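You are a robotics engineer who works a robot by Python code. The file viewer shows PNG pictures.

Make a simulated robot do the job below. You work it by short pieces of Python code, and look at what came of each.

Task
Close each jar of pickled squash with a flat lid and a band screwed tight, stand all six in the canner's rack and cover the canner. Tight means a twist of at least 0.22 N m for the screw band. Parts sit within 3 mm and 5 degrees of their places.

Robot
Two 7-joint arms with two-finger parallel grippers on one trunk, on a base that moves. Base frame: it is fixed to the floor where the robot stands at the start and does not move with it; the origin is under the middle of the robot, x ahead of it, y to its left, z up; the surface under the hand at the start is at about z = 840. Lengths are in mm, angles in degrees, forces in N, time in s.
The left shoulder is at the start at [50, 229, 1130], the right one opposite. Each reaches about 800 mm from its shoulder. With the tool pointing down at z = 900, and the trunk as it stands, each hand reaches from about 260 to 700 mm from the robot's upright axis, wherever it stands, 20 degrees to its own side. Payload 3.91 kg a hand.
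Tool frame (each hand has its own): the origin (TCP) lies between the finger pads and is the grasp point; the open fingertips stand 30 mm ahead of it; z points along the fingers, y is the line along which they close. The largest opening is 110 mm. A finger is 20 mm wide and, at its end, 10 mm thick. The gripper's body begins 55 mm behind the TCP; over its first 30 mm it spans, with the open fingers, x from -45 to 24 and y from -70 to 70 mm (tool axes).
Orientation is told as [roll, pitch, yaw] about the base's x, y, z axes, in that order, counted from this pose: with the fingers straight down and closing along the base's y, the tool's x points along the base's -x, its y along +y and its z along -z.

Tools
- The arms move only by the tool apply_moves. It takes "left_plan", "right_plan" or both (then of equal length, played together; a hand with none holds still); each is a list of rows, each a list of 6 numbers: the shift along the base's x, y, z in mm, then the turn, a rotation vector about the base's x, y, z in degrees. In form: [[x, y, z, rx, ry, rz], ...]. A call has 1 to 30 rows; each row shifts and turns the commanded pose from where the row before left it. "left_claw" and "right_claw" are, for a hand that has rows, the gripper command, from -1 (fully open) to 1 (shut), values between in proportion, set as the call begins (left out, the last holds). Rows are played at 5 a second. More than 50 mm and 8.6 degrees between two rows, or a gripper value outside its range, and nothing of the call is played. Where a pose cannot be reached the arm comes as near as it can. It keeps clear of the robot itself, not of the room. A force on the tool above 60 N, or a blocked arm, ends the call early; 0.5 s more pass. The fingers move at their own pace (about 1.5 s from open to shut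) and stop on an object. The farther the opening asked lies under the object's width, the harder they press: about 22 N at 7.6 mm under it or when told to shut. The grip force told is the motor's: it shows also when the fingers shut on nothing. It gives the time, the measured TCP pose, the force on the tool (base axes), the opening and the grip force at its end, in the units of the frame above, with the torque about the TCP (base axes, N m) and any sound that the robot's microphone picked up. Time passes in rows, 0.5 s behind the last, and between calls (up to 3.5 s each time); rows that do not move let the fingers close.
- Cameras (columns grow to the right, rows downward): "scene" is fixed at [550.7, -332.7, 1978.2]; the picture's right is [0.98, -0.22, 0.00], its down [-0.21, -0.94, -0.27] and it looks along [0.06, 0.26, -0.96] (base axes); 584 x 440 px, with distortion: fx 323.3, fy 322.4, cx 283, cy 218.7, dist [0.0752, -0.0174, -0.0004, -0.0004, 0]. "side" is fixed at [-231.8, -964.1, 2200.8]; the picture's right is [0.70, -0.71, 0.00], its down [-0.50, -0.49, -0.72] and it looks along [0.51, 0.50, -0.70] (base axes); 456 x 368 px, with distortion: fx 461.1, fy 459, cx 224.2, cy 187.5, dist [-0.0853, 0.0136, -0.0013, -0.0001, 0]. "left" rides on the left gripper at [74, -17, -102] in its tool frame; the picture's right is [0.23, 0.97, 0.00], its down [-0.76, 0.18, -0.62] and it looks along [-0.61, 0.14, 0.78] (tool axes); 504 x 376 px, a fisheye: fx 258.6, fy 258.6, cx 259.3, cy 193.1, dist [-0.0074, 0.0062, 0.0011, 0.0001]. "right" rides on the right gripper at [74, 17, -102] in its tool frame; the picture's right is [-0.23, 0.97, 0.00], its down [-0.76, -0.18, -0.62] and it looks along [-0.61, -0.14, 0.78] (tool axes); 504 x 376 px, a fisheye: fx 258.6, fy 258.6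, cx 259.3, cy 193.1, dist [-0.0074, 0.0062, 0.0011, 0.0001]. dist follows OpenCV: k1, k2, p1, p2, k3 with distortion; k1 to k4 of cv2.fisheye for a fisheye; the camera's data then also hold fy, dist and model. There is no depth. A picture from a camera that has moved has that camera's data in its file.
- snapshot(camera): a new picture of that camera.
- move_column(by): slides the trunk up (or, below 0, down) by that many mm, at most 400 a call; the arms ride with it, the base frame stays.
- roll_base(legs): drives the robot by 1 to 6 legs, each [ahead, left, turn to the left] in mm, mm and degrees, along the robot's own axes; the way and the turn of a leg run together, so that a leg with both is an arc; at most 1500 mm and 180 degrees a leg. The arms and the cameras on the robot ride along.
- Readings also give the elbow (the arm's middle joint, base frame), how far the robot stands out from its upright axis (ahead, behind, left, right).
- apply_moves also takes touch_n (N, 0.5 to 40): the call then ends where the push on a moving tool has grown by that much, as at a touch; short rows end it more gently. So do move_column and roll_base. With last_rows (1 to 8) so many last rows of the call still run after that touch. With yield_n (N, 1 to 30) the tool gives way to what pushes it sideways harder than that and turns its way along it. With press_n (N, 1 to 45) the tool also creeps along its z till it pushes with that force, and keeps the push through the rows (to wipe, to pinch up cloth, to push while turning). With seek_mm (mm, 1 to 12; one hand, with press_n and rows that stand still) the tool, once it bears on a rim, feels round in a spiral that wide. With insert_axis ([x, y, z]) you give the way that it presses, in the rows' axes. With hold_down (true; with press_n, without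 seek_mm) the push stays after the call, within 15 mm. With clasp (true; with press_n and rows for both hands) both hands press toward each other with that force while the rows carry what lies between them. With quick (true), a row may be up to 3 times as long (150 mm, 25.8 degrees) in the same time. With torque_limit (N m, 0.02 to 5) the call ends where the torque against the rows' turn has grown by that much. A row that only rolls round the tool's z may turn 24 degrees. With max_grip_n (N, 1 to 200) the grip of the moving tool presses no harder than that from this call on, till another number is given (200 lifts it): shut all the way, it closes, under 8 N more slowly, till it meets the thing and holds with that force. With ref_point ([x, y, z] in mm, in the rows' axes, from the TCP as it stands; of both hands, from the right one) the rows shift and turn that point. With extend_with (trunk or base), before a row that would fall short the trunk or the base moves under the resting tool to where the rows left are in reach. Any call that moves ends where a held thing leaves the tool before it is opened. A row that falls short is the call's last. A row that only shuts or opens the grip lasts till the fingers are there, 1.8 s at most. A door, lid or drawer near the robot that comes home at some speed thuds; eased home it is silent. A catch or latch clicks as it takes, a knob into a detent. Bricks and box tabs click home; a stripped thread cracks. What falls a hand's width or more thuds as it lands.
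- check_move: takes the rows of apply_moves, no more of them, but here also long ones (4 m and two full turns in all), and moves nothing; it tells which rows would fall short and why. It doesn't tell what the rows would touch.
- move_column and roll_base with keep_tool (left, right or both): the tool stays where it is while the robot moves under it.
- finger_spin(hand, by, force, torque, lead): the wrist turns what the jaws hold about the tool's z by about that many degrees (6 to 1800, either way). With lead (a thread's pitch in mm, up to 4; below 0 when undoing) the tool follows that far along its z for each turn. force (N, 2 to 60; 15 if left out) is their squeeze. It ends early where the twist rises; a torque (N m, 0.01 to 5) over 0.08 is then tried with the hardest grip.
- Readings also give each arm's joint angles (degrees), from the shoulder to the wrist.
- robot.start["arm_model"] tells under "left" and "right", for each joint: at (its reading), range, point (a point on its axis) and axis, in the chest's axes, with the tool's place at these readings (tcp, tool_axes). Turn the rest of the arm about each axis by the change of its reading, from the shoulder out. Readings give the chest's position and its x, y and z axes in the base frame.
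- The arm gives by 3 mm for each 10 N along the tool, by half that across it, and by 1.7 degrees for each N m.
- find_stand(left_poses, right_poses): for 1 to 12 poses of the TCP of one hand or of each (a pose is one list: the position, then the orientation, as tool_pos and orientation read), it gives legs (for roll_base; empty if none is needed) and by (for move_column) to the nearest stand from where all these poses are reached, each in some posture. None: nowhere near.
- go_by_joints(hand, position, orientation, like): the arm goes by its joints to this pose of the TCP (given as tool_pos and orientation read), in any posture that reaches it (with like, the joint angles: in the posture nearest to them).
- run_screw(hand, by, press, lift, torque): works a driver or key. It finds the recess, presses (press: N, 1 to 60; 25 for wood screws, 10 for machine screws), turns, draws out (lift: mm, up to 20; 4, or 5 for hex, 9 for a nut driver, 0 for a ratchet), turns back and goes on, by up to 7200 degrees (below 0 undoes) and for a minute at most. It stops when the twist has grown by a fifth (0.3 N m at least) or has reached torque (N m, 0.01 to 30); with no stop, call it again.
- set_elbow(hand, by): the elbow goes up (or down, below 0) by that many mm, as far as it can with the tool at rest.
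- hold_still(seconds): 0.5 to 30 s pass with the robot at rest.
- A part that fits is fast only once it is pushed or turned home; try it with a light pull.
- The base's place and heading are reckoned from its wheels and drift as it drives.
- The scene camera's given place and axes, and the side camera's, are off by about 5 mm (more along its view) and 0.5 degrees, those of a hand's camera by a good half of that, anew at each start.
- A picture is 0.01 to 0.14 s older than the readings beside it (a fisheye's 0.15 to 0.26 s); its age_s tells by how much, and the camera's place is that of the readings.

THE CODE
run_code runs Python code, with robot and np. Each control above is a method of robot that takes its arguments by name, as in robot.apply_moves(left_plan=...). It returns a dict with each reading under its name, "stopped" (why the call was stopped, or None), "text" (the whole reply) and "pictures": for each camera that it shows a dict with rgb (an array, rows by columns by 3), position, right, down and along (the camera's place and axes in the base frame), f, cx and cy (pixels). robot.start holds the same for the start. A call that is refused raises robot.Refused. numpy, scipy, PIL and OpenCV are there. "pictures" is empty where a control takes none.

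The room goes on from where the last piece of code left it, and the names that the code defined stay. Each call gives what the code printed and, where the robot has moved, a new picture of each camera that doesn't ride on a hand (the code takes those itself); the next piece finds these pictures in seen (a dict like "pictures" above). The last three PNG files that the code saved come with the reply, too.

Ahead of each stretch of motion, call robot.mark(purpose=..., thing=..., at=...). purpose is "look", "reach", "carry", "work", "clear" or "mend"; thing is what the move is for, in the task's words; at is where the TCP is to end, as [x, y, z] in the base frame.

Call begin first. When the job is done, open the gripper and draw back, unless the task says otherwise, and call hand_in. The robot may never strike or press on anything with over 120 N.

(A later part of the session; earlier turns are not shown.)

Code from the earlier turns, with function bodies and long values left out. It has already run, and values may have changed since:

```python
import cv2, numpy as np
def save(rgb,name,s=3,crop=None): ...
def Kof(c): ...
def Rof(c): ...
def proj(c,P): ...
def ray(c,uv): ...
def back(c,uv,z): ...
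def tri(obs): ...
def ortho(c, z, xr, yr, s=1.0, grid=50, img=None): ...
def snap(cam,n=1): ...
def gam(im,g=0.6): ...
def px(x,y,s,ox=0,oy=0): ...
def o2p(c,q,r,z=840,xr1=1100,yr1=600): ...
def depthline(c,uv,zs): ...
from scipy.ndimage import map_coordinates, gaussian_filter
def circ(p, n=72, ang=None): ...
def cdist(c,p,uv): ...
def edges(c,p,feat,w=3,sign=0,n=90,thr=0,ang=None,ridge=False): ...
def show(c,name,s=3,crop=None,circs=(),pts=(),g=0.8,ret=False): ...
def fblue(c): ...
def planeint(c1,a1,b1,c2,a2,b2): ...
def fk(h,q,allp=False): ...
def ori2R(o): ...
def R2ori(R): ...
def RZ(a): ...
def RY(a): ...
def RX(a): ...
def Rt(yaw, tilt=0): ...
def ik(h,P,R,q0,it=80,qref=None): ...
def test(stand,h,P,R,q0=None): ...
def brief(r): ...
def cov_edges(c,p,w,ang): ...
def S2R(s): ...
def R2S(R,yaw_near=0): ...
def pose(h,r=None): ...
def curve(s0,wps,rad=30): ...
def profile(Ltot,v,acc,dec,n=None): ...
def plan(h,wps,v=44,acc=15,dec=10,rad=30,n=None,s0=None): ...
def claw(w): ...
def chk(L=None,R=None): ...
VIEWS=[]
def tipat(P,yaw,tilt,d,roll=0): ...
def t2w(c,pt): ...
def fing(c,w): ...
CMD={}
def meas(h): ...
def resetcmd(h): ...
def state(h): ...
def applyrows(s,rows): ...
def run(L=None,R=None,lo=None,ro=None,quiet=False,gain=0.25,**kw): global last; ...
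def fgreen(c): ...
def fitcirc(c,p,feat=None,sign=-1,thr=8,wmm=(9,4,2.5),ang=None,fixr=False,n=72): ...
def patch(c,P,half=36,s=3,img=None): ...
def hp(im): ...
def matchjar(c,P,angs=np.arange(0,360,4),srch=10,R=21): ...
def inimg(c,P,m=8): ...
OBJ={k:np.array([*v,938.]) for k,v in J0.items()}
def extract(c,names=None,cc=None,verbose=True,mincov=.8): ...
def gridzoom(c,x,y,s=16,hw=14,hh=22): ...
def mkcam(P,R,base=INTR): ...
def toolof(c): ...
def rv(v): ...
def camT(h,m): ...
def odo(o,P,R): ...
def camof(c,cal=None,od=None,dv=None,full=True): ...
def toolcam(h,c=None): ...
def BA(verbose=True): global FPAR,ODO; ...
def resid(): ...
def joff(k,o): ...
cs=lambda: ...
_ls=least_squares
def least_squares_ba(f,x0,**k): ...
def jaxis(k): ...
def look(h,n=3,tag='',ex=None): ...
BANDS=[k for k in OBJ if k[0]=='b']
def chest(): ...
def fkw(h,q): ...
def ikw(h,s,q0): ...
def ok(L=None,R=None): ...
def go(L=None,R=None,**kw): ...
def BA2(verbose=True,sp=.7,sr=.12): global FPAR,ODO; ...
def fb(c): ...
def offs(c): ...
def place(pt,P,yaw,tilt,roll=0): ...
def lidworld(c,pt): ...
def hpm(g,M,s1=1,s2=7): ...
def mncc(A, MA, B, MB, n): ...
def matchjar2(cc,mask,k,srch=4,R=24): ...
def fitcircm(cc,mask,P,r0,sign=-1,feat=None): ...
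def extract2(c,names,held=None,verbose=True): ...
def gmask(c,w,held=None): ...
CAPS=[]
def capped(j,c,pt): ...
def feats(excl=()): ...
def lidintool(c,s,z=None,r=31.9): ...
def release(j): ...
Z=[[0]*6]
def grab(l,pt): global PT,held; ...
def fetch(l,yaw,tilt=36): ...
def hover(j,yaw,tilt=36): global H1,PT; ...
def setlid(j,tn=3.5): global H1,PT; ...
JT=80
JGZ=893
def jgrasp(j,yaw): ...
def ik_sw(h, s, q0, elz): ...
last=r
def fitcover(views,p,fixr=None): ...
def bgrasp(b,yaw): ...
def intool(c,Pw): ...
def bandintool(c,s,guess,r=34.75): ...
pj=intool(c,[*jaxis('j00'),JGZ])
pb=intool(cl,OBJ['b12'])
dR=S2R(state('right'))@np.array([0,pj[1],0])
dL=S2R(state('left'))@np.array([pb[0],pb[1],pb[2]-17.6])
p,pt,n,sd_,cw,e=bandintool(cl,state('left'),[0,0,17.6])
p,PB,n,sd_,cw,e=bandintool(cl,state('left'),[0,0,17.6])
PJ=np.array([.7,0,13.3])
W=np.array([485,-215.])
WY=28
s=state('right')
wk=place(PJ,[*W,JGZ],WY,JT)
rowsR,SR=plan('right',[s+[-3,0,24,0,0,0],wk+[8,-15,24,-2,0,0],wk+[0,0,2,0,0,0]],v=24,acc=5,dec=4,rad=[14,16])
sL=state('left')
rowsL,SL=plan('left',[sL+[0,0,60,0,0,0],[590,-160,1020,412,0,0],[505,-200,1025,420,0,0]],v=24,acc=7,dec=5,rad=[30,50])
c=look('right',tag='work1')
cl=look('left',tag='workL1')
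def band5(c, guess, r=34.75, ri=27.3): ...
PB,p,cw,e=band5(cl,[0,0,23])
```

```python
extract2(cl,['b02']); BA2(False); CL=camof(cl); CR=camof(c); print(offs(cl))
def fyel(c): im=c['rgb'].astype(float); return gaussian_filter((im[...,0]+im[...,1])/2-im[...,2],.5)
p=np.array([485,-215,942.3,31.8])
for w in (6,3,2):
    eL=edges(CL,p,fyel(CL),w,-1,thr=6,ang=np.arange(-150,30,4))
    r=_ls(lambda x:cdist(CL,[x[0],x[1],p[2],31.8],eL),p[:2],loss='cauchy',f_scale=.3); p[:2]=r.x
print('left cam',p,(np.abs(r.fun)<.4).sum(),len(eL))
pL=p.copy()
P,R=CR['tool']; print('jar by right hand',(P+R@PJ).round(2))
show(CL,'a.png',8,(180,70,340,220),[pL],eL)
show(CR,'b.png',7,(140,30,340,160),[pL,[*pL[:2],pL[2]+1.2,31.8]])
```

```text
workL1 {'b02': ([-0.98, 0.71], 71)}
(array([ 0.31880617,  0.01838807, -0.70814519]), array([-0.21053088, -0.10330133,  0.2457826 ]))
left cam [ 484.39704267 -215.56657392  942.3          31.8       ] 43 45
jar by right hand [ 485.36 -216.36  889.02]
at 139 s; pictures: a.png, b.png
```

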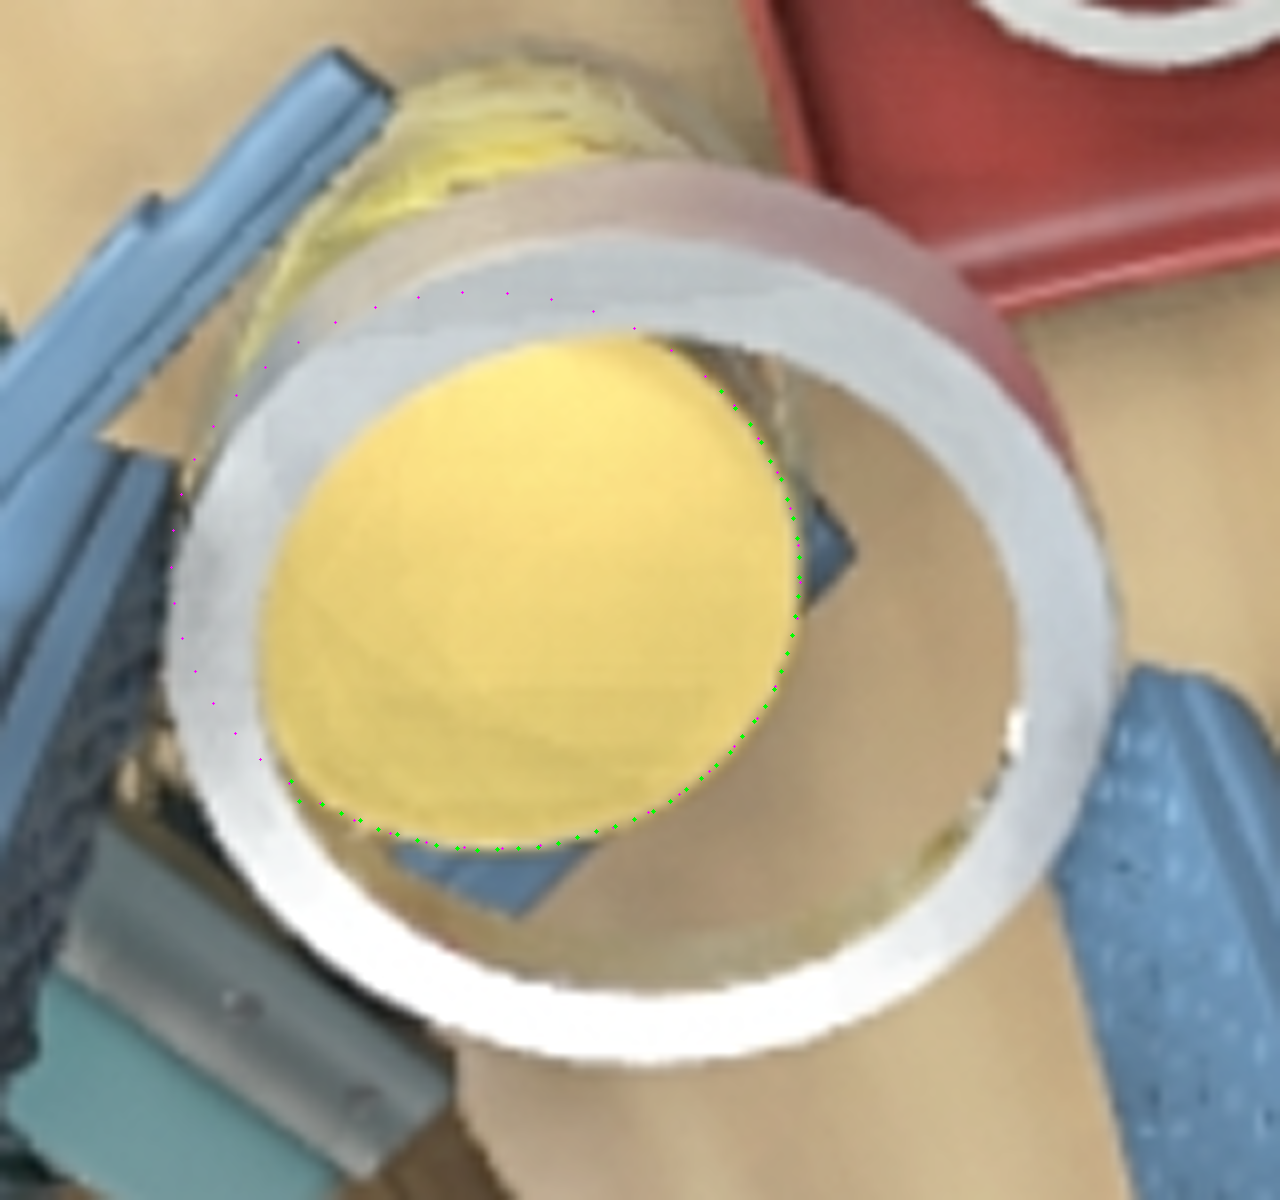

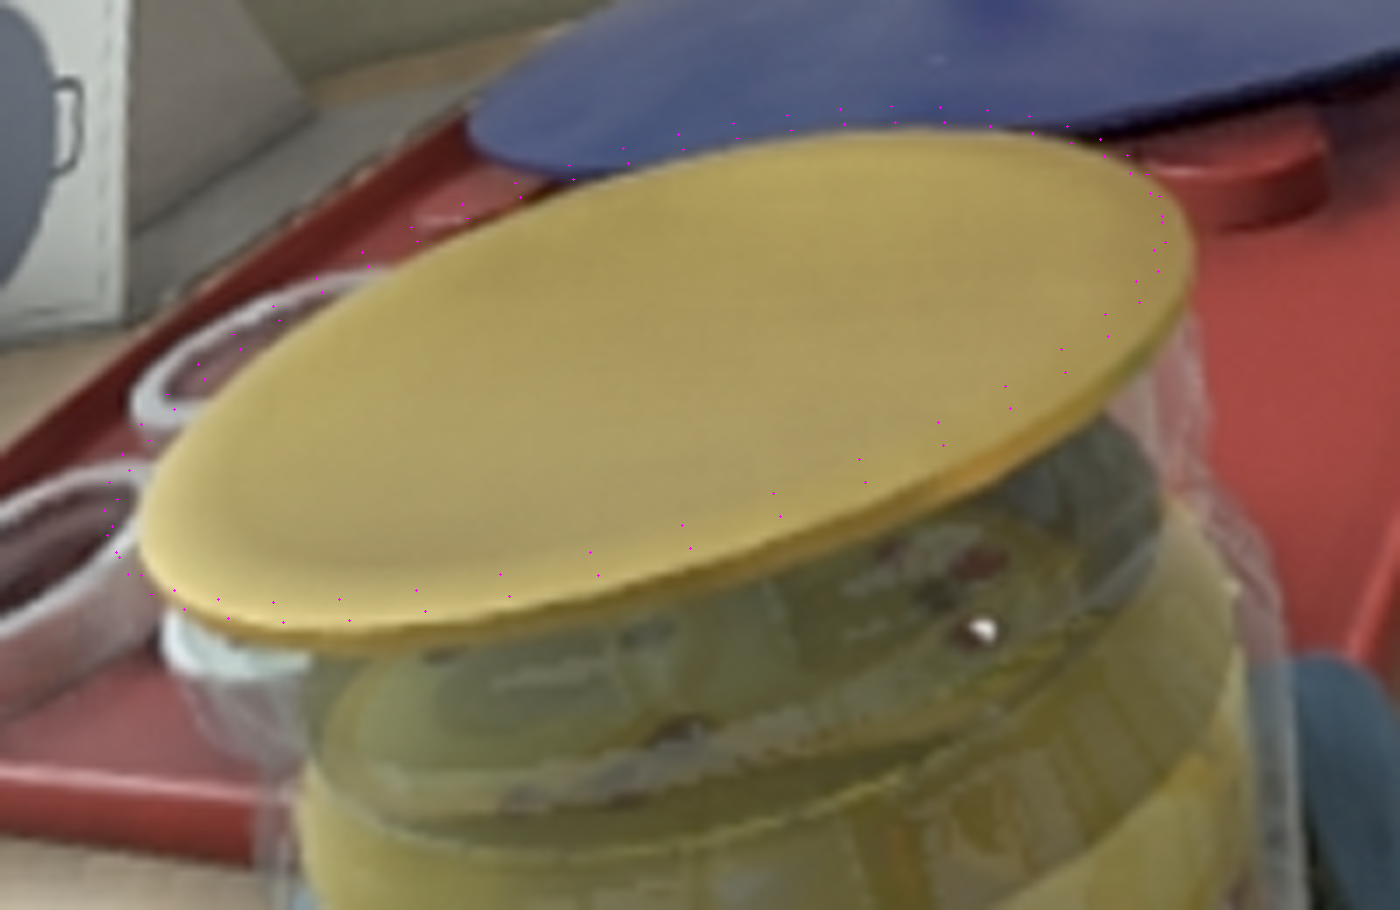

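```python
CMD['right'][:2]=wk[:2]; CMD['right'][3:]=wk[3:]
LW=np.array([484.6,-215.8,942.3])
tg=place(PB,[LW[0],LW[1],LW[2]+4.5+17],420,0); tg[:3]-=[.3,0,-.7]
s=state('left'); d=tg[:3]-s[:3]; print(d)
rows=[[d[0]*.45,d[1]*.45,d[2]*.2,0,0,0],[d[0]*.45,d[1]*.45,d[2]*.35,0,0,0],[d[0]*.1,d[1]*.1,d[2]*.3,0,0,0],[0,0,d[2]*.15,0,0,0]]
robot.mark(purpose='carry',thing="screw band",at=(tg[:3]-[0,0,15]).tolist())
go(L=rows+Z,R=[[0,0,-.8,0,0,0]])
cl=look('left',tag='bandhover1'); c=look('right',tag='bandhoverR1')
PB,p,cw,e=band5(cl,PB)
show(cl,'a.png',2.5); show(c,'b.png',2.5)
```

```text
[-20.21528167 -15.18012976 -33.63423622]
t=140.1 left s=[486.4, -216.1, 990.7, 420.4, -0.2, -0.2] dev=[1.6, -0.9, -0.7, 0.4, -0.2, -0.2] F=[0.3, 0.3, -0.2] T=[0.01, -0.03, -0.04] open=69.0 g=21.8 q=[101.2, 3.6, -100.0, 92.4, -79.3, 80.2, 156.9] el=[496.4, 82.6, 1227.0]
t=140.1 right s=[473.2, -222.1, 890.5, 28.0, 80.1, -0.3] dev=[-0.1, -0.9, 0.8, 0.0, 0.1, -0.3] F=[0.9, -1.4, -0.1] T=[-0.05, 0.0, -0.03] open=68.6 g=22.1 q=[14.8, 51.6, -65.7, 126.9, -48.1, -30.9, -94.3] el=[141.8, -557.5, 972.3]
  >> None ["left joints allow a turn about the tool's z of: [330.0, -40.0]", "right joints allow a turn about the tool's z of: [300.0, -120.0]"]
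band in tool [-0.77 -0.11 26.79] tilt deg [-0.   1.2] ri 27.93 155 0.15
at 140 s; pictures: scene, side, a.png, b.png
```

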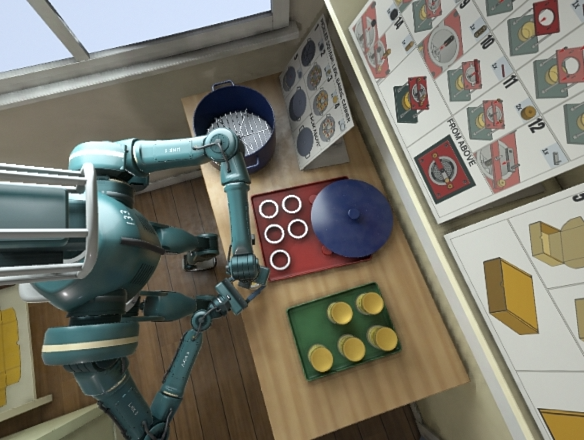

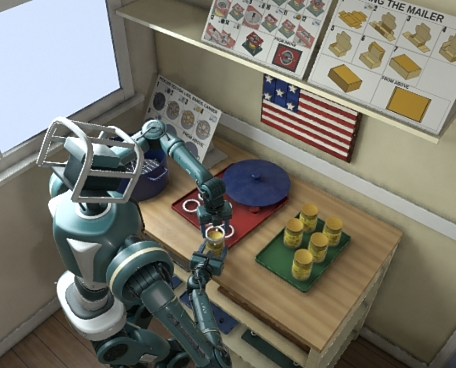

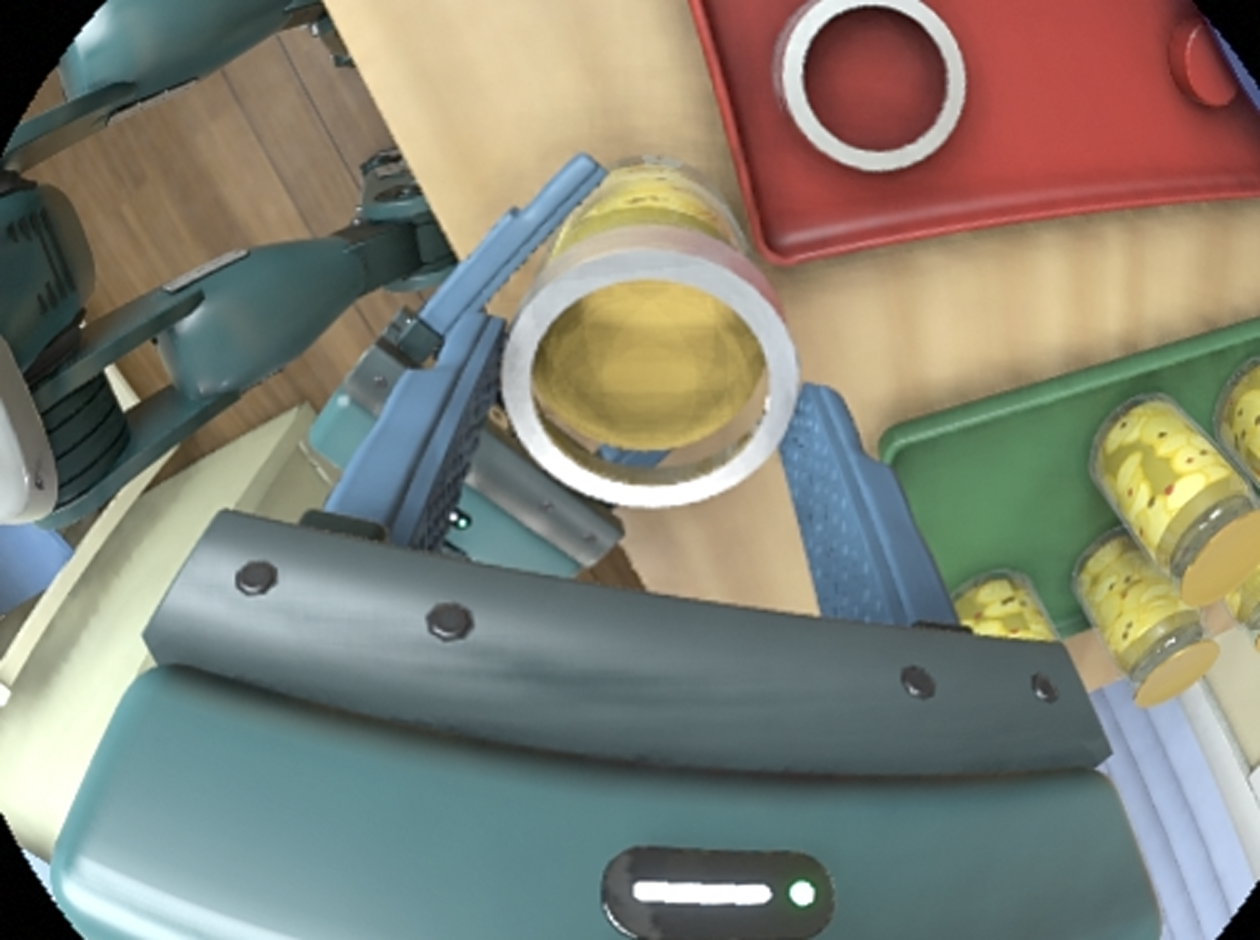

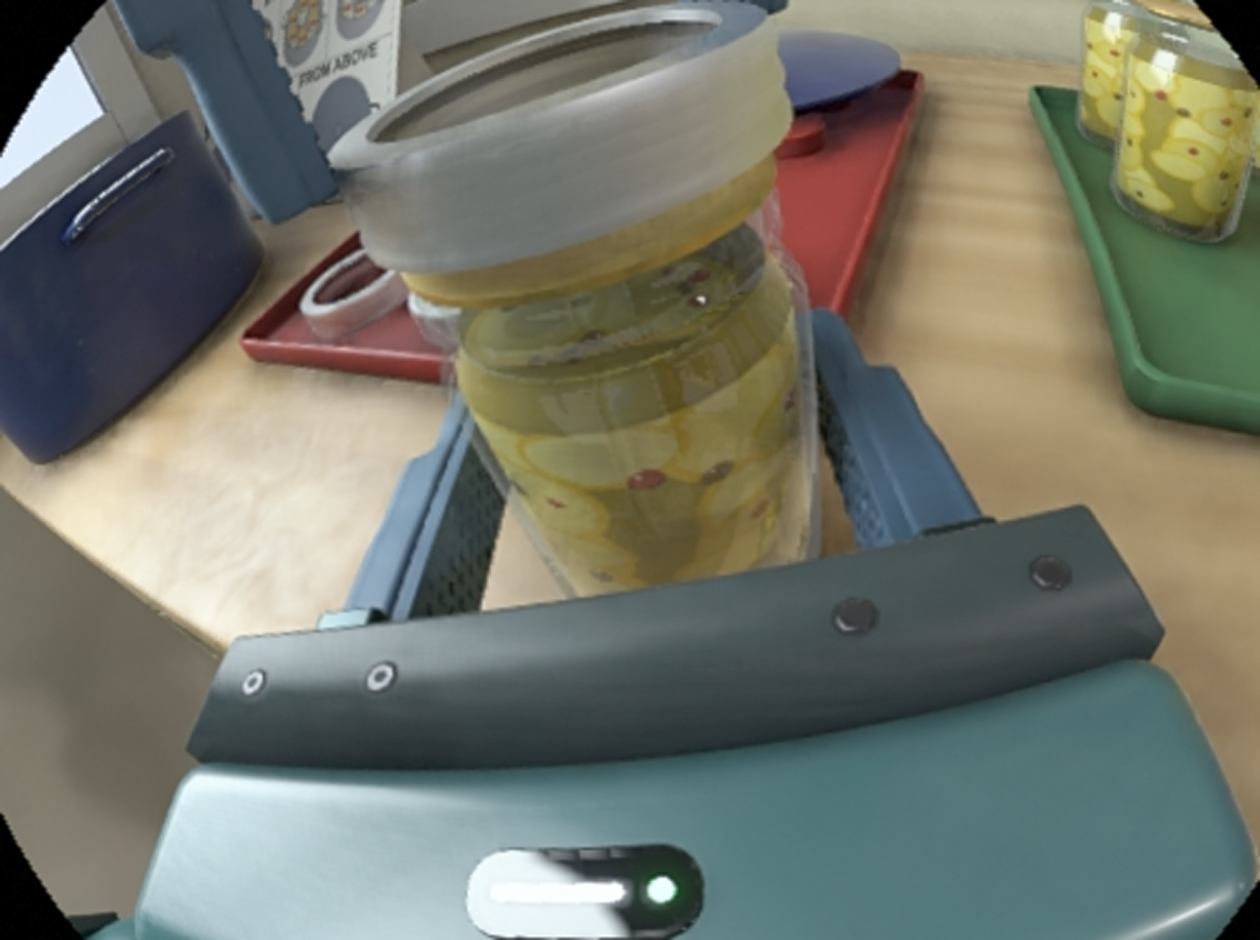

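```python
def levelcam(c,s):
    cc=toolcam(c['hand'],c); R=S2R(np.r_[0,0,0,s[3],s[4],s[5]]); cw=mkcam(R@cc['position'],Rof(cc)@R.T); cw['rgb']=c['rgb']; return cw,R
sL=state('left'); cw,RL=levelcam(cl,sL); bc=RL@PB
p=np.array([0,0,942.3-990.6,31.8])
for w in (4,2.5):
    eL=edges(cw,p,fyel(cw),w,-1,thr=4,ang=np.arange(185,305,3))
    r=_ls(lambda x:cdist(cw,[x[0],x[1],p[2],31.8],eL),p[:2],loss='cauchy',f_scale=.3); p[:2]=r.x
print('left cam: lid - band',(p[:2]-bc[:2]).round(2),(np.abs(r.fun)<.4).sum(),len(eL))
show(cw,'a.png',8,(180,70,340,220),[p],eL)
w1=[v for v in VIEWS if v['tag']=='work1'][0]
def lidside(c,s):
    cr,RR=levelcam(c,s); p=np.r_[RR@PJ+[0,0,53],31.75]; a0=s[3]
    for w in (6,3,2):
        e1=edges(cr,[*p[:2],p[2]+.7,31.75],fyel(cr),w,-1,thr=3,ang=a0+np.arange(-95,95,4))
        e2=edges(cr,[*p[:2],p[2]-.7,31.75],fyel(cr),w,-1,thr=3,ang=a0+np.arange(110,250,4))
        r=_ls(lambda x:np.r_[cdist(cr,[*x[:2],x[2]+.7,31.75],e1),cdist(cr,[*x[:2],x[2]-.7,31.75],e2)],p[:3],loss='cauchy',f_scale=.3); p[:3]=r.x
    print('lid in right hand',(RZ(-a0)@p[:3]).round(2),(np.abs(r.fun)<.5).sum(),len(r.fun)); return p,cr,np.vstack([e1,e2])
pl,cr,e=lidside(w1,state('right'))
show(cr,'b.png',7,(140,30,340,160),[pl],e)
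cr2,_=levelcam(c,state('right'))
show(cr2,'c.png',6,(115,0,335,140),[[*pl[:2],pl[2]+5,34.75],[*pl[:2],pl[2]+22,34.75]],g=.9)
```

```text
left cam: lid - band [-0.89  0.18] 38 39
lid in right hand [12.72 -0.32 50.07] 70 83
at 140 s; pictures: a.png, b.png, c.png
```

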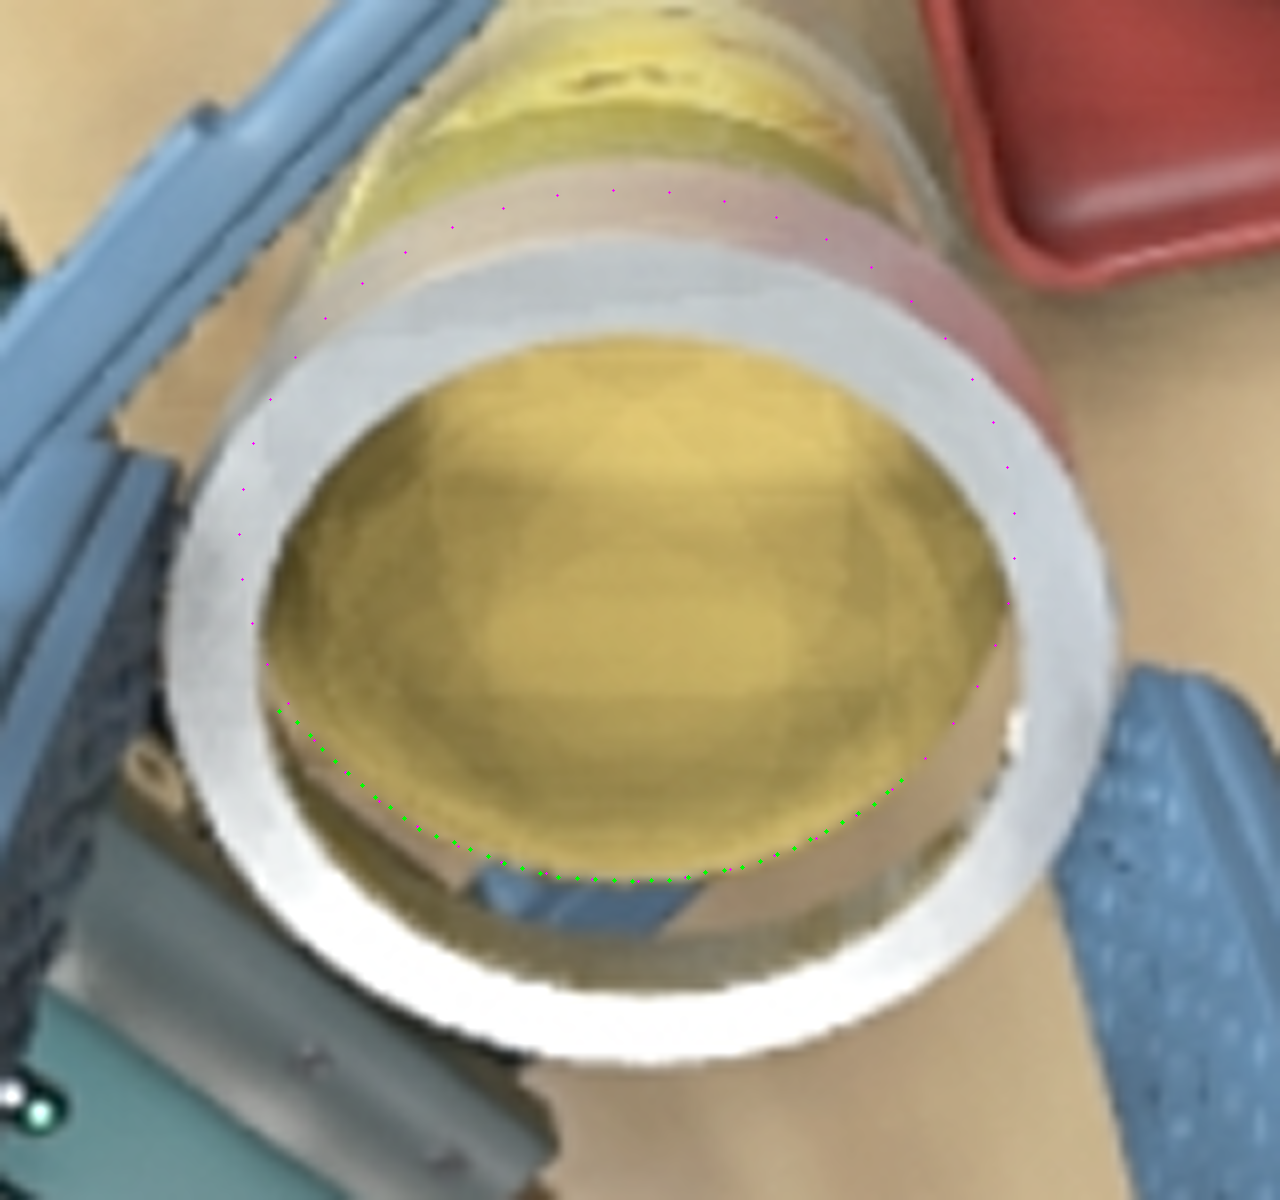

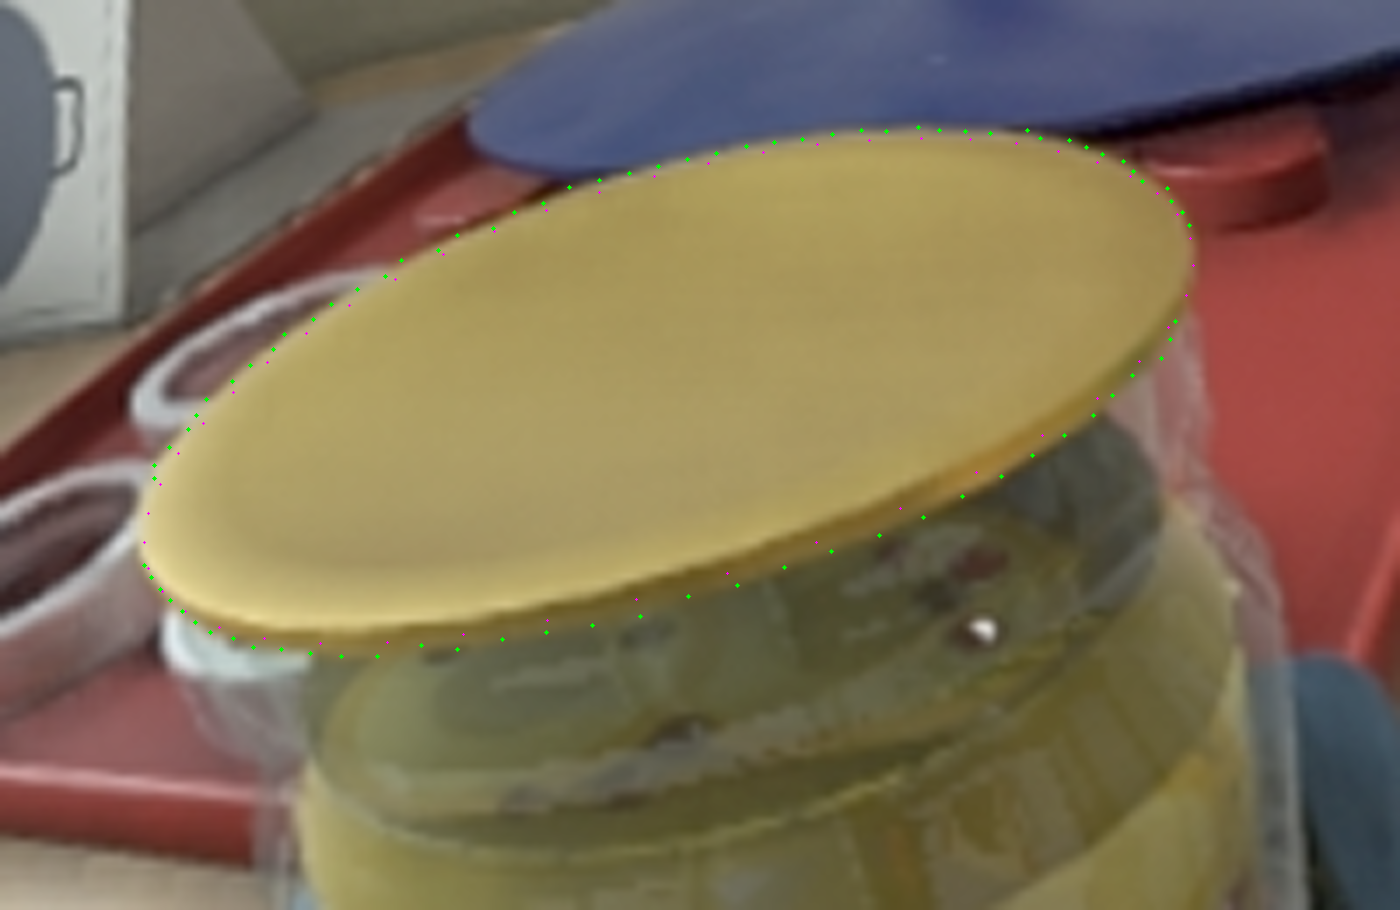

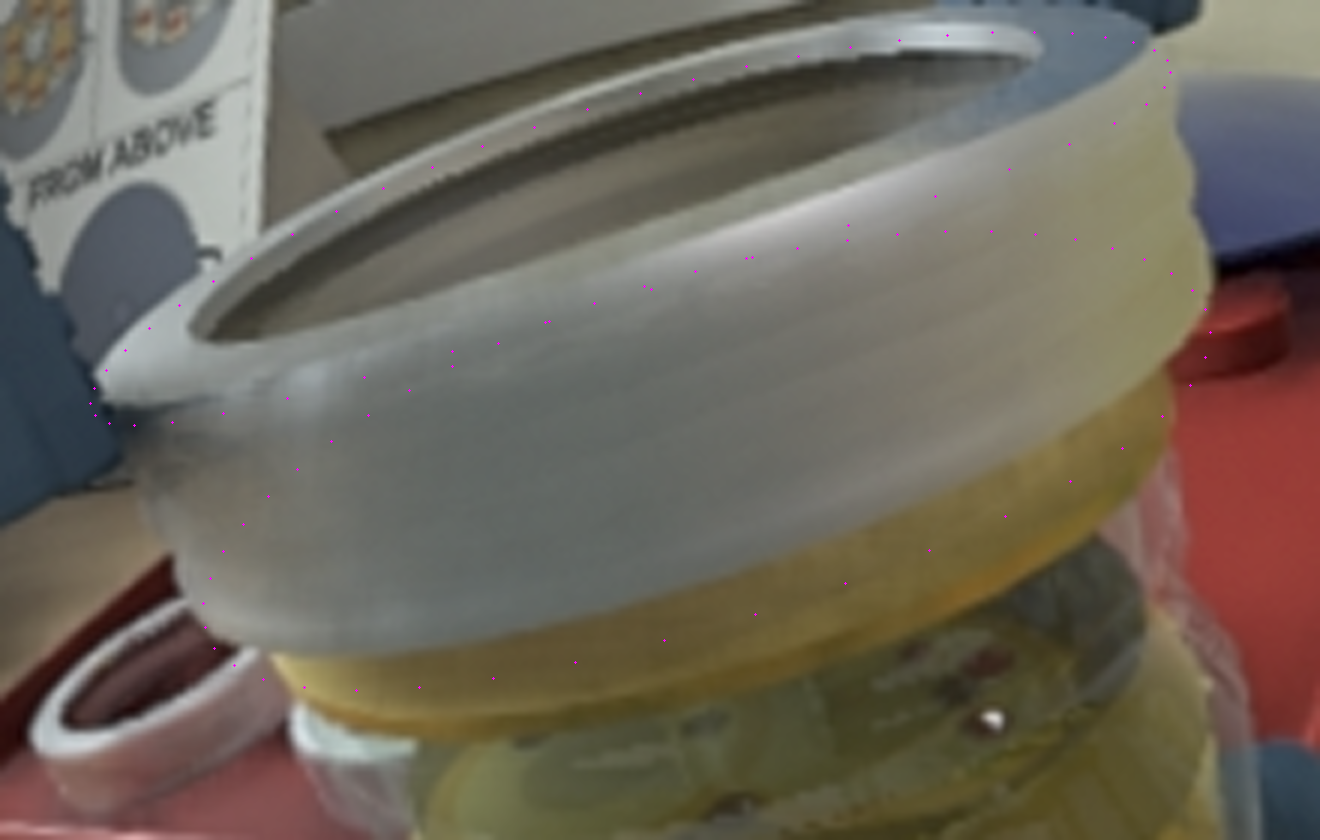

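```python
topp=np.array([px(*q,6,115,0) for q in [(99,378),(135,405),(250,392),(700,243),(900,172),(1060,108),(1151,35),(1050,8),(900,12),(600,88),(330,205),(150,318)]])
botp=np.array([px(*q,6,115,0) for q in [(230,635),(350,655),(500,640),(700,590),(900,512),(1100,410),(1200,322)]])
def pdist(c,p,uv):
    q=proj(c,circ(p,1440)); return np.sqrt(((uv[:,None]-q[None])**2).sum(2).min(1))
r=_ls(lambda x:np.r_[pdist(cr2,[*x[:3],x[6],*x[3:5]],topp),pdist(cr2,[x[0]-x[3]*x[5],x[1]-x[4]*x[5],x[2]-x[5],x[7],*x[3:5]],botp),(x[6]-34.5)*3,(x[7]-35)*1],[*pl[:2],pl[2]+24,0,0,17,34.5,35],diff_step=1e-3,x_scale=[1,1,1,.02,.02,1,1,1])
print(r.x.round(3),r.fun.round(1)); print('lid-band',(pl[:3]-r.x[:3]).round(2))
print('band top abs',990.6-26.8,' lid top by side',990.6-26.8+(pl[2]+.7-r.x[2]))
zl=pl[2]+.7-r.x[2]-26.8
p=np.array([0,0,zl,31.8]); r2=_ls(lambda x:cdist(cw,[x[0],x[1],zl,31.8],eL),p[:2],loss='cauchy',f_scale=.3); print('left cam with that z',(r2.x-bc[:2]).round(2))
```

```text
[ 1.2949e+01  6.7830e+00  7.3147e+01 -2.0000e-02  1.3000e-02  1.6211e+01
  3.4578e+01  3.5220e+01] [0.4 0.5 0.6 0.1 0.1 0.2 0.1 0.3 0.6 0.2 0.5 0.3 0.2 0.4 0.3 0.6 0.3 0.3
 0.6 0.2 0.2]
lid-band [ -1.57  -1.09 -23.07]
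band top abs 963.8000000000001  lid top by side 941.4268712928451
left cam with that z [-1.1  -0.44]
at 140 s; pictures: none, as the robot has not moved
```

```python
s0=state('left')
rows=[[-1.3,-.6,-1.5,0,0,0]]+[[0,0,-2,0,0,0]]*3+[[0,0,-1.6,0,0,0]]*9
r=go(L=rows,touch_n=3)
print('right F',r['right_contact_force'])
cl=look('left',tag='bandon1'); c=look('right',tag='bandonR1')
PB,p,cw,e=band5(cl,PB)
show(cl,'a.png',2.5); show(c,'b.png',2.5)
```

```text
t=142.7 left s=[484.2, -215.6, 975.4, 420.4, -0.1, -0.1] dev=[0.7, 0.2, 5.9, 0.4, -0.1, -0.1] F=[-0.4, -0.1, 0.0] T=[0.06, 0.1, -0.01] open=69.0 g=21.7 q=[99.8, 3.3, -101.2, 92.5, -80.6, 78.9, 157.3] el=[498.1, 79.9, 1220.8]
  >> stopped in row 10 (left hand): the force on the tool changed by as much as was asked; the commanded pose now lies on the row's line, as far along as the tool got ["left joints allow a turn about the tool's z of: [330.0, -10.0]", "stopped in row 10 (left hand): the force on the tool changed by as much as was asked; the commanded pose now lies on the row's line, as far along as the tool got"]
right F [0.0, -0.4, -2.0]
band in tool [-0.91 -0.07 26.92] tilt deg [ 0.2 -0. ] ri 27.92 156 0.17
at 143 s; pictures: scene, side, a.png, b.png
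```

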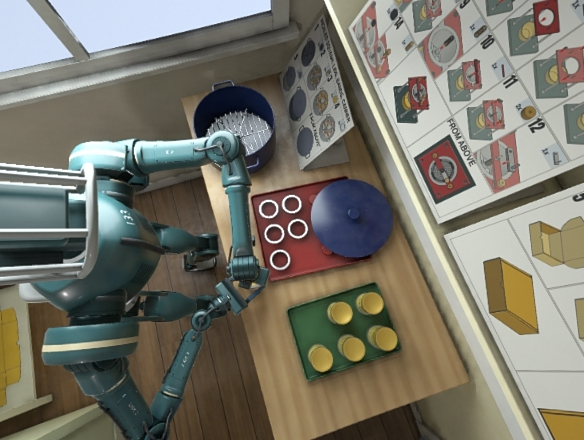

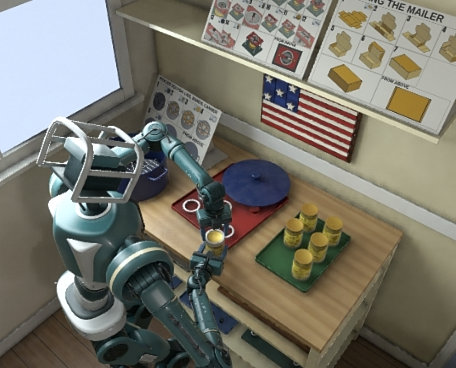

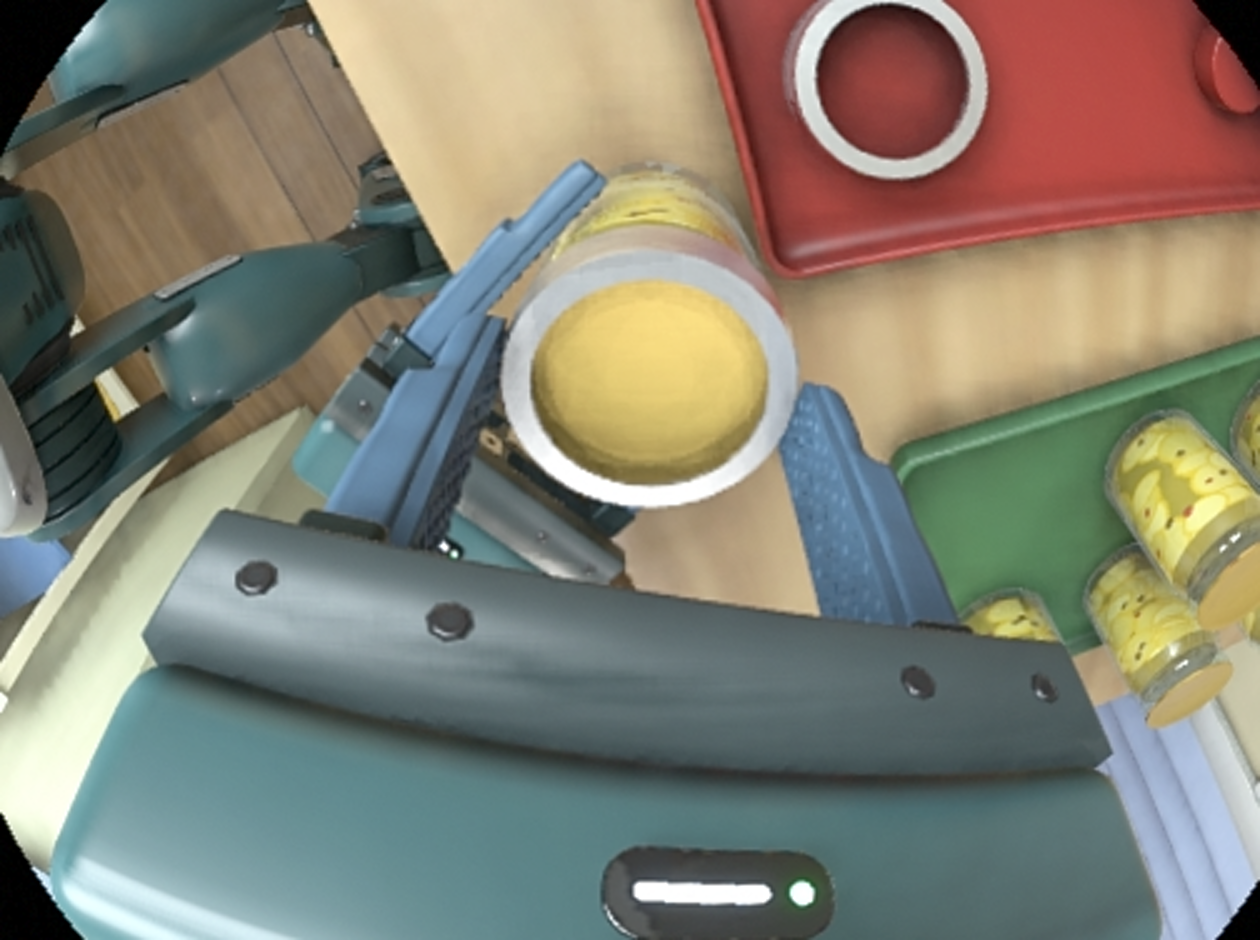

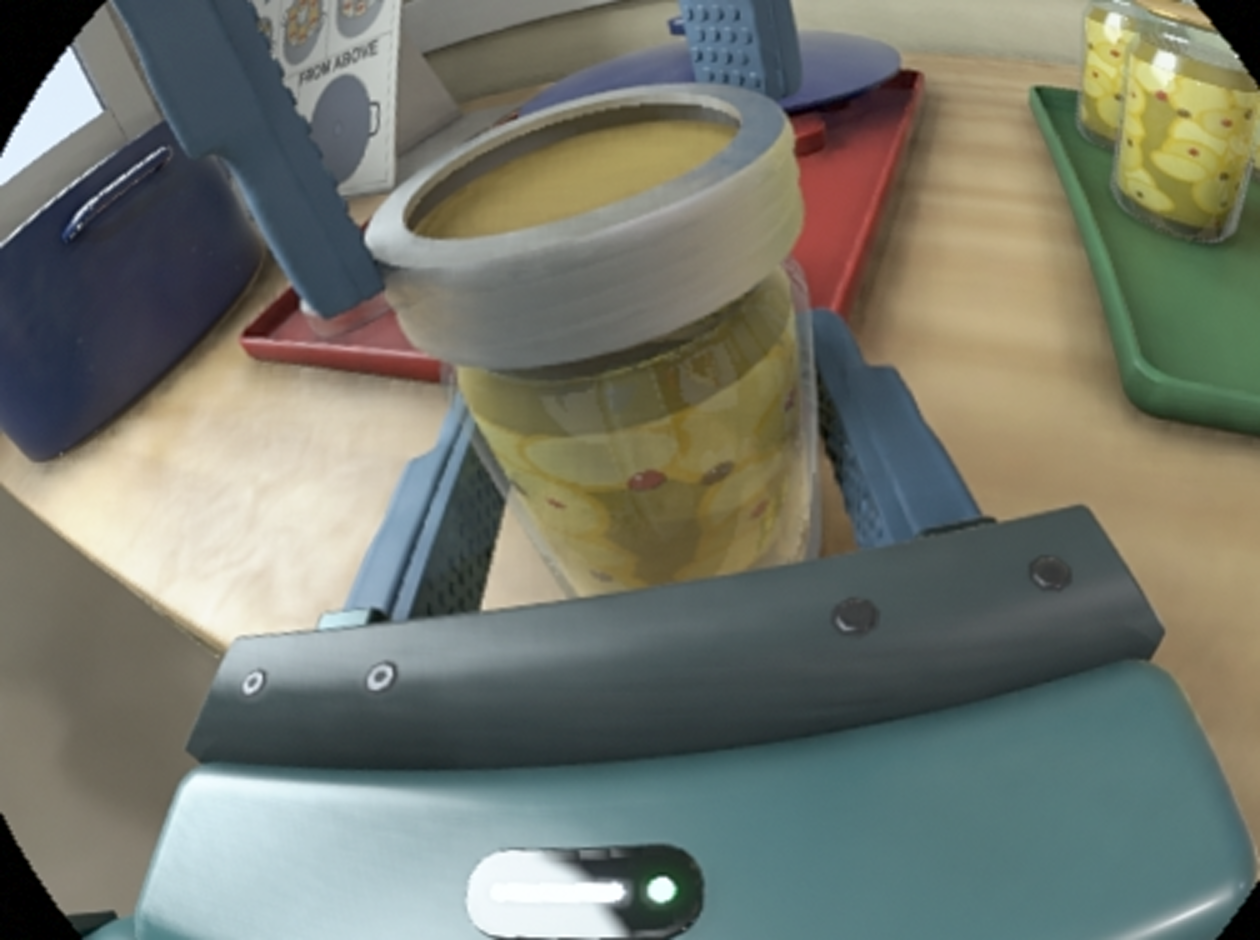

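```python
CMD['left'][:2]=s0[:2]+[-1.3,-.6]; CMD['left'][3:]=s0[3:]
robot.mark(purpose='mend',thing="screw band",at=(state('left')[:3]+[0,0,-9]).tolist())
d=S2R(state('left'))@np.array([PB[0],0,PB[2]-17.8])
go(L=[[0]*6,[*(d*.35),0,0,0],[*(d*.4),0,0,0],[*(d*.25),0,0,0]]+Z,lo=78)
cl=look('left',tag='regrip1'); PB,p,cw,e=band5(cl,[0,0,18])
go(L=Z*2,lo=0); print('right F',last['right_contact_force'],last['right_torque'])
cl=look('left',tag='regrip1b'); PB,p,cw,e=band5(cl,[0,0,18])
c=look('right'); show(c,'b.png',2.5)
```

```text
t=144.2 left s=[482.7, -217.2, 966.8, 420.4, -0.1, -0.1] dev=[-0.3, -0.6, 0.5, 0.4, -0.1, -0.1] F=[-0.3, 0.4, -0.3] T=[-0.01, 0.02, -0.02] open=77.9 g=0.1 q=[99.0, 2.8, -101.9, 92.2, -81.3, 78.2, 157.6] el=[499.3, 79.5, 1212.1]
  >> None ["left joints allow a turn about the tool's z of: [330.0, -10.0]"]
band in tool [ 1.09  0.39 17.82] tilt deg [ 0.2 -0.1] ri 27.94 164 0.15
t=145.2 left s=[483.1, -217.4, 966.8, 420.4, -0.1, 0.0] dev=[0.1, -0.8, 0.5, 0.4, -0.1, 0.0] F=[-0.5, 0.0, 0.2] T=[0.0, -0.01, 0.01] open=69.3 g=21.6 q=[99.0, 2.8, -101.9, 92.1, -81.3, 78.2, 157.5] el=[499.3, 79.5, 1212.1]
  >> None ["left joints allow a turn about the tool's z of: [330.0, -10.0]"]
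right F [0.0, -0.3, -4.6] [-0.04, 0.08, -0.02]
band in tool [ 1.08 -0.06 17.75] tilt deg [ 0.2 -0. ] ri 27.92 151 0.16
at 145 s; pictures: scene, side, b.png
```

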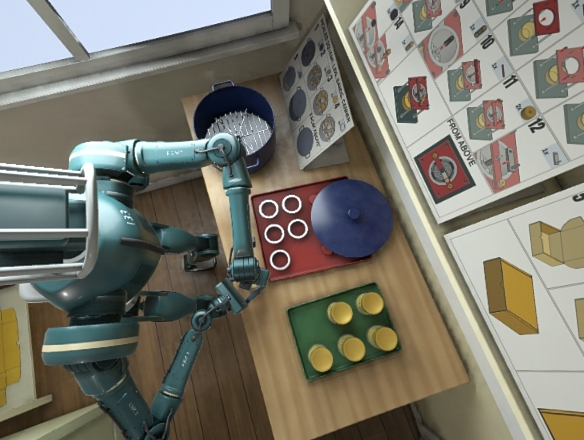

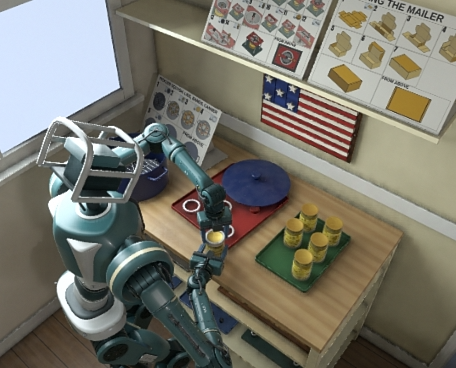

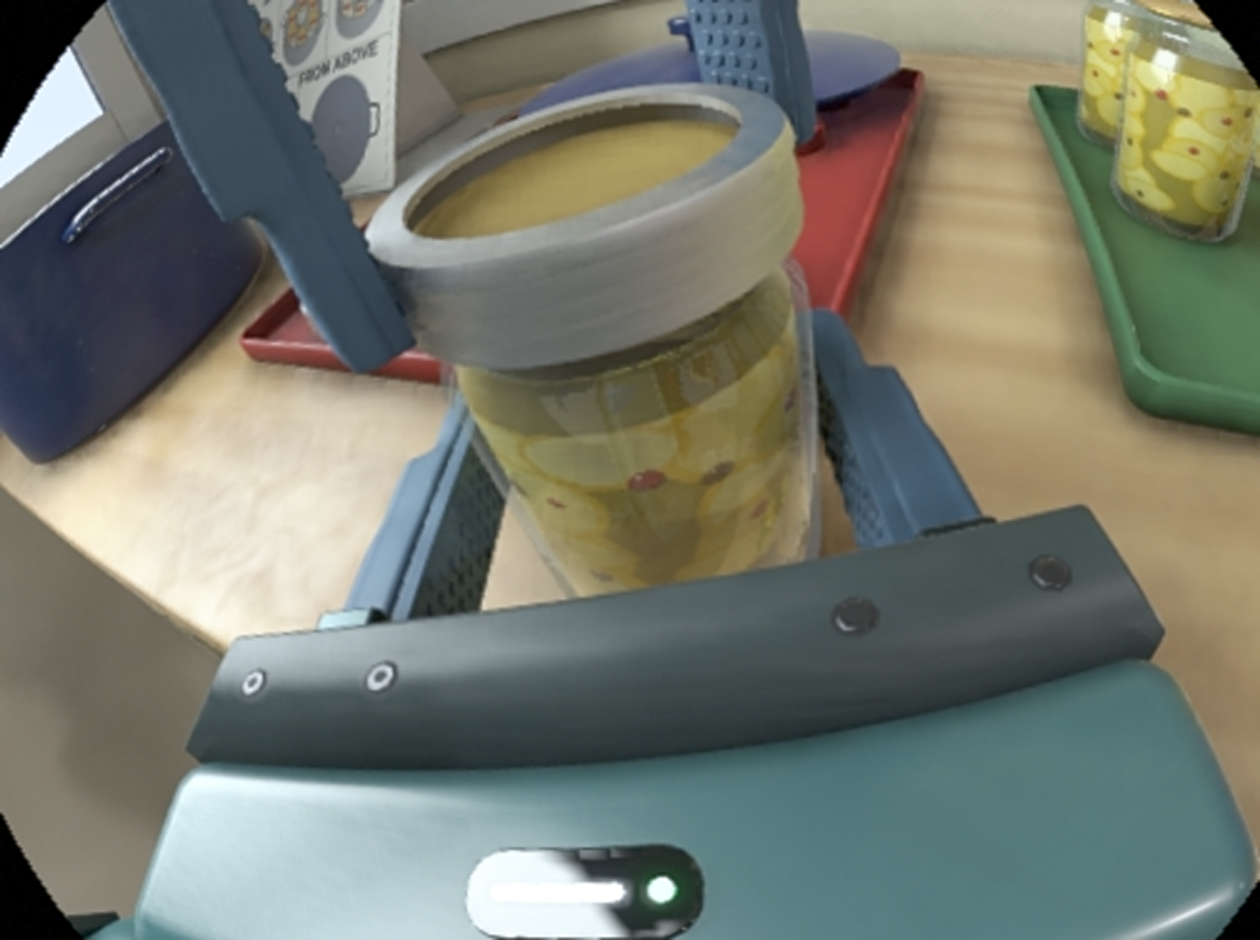

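```python
robot.mark(purpose='work',thing="screw band",at=(state('left')[:3]+[0,0,-4]).tolist())
ref=(S2R(state('left'))@np.array([PB[0],PB[1],0])).tolist()
rows=[[0,0,0,0,0,-6]]+[[0,0,0,0,0,-14]]*13+[[0,0,0,0,0,-8]]
ok(L=rows)
y0=state('left')[3]
try:
    r=run(L=rows,press_n=3,torque_limit=0.12,ref_point=ref)
except robot.Refused as ex:
    print('refused',ex)
    r=run(L=[[0,0,0,0,0,-8.4]]*24,press_n=3,torque_limit=0.12,ref_point=ref)
print('turned',y0-state('left')[3],'right',r['right_contact_force'],r['right_torque'])
cl=look('left',tag='turn1'); PB,p,cw,e=band5(cl,PB)
c=look('right'); show(c,'b.png',2.5); show(cl,'a.png',2)
```

```text
t=148.8 left s=[485.5, -214.7, 963.3, 224.2, -0.3, -0.1] dev=[2.5, 1.9, -3.0, 0.2, -0.3, -0.1] F=[1.0, -0.6, 3.7] T=[-0.01, -0.1, 0.01] open=69.3 g=21.9 q=[93.2, 3.8, -96.3, 92.2, -87.2, 84.0, -38.2] el=[505.2, 84.1, 1184.4]
  >> None ["left joints allow a turn about the tool's z of: [130.0, -210.0]"]
turned 195.7993400698024 right [0.4, -1.1, -4.8] [-0.08, 0.07, 0.0]
band in tool [ 2.13 -0.78 16.82] tilt deg [0.6 1.9] ri 27.86 127 0.18
at 149 s; pictures: scene, side, b.png, a.png
```

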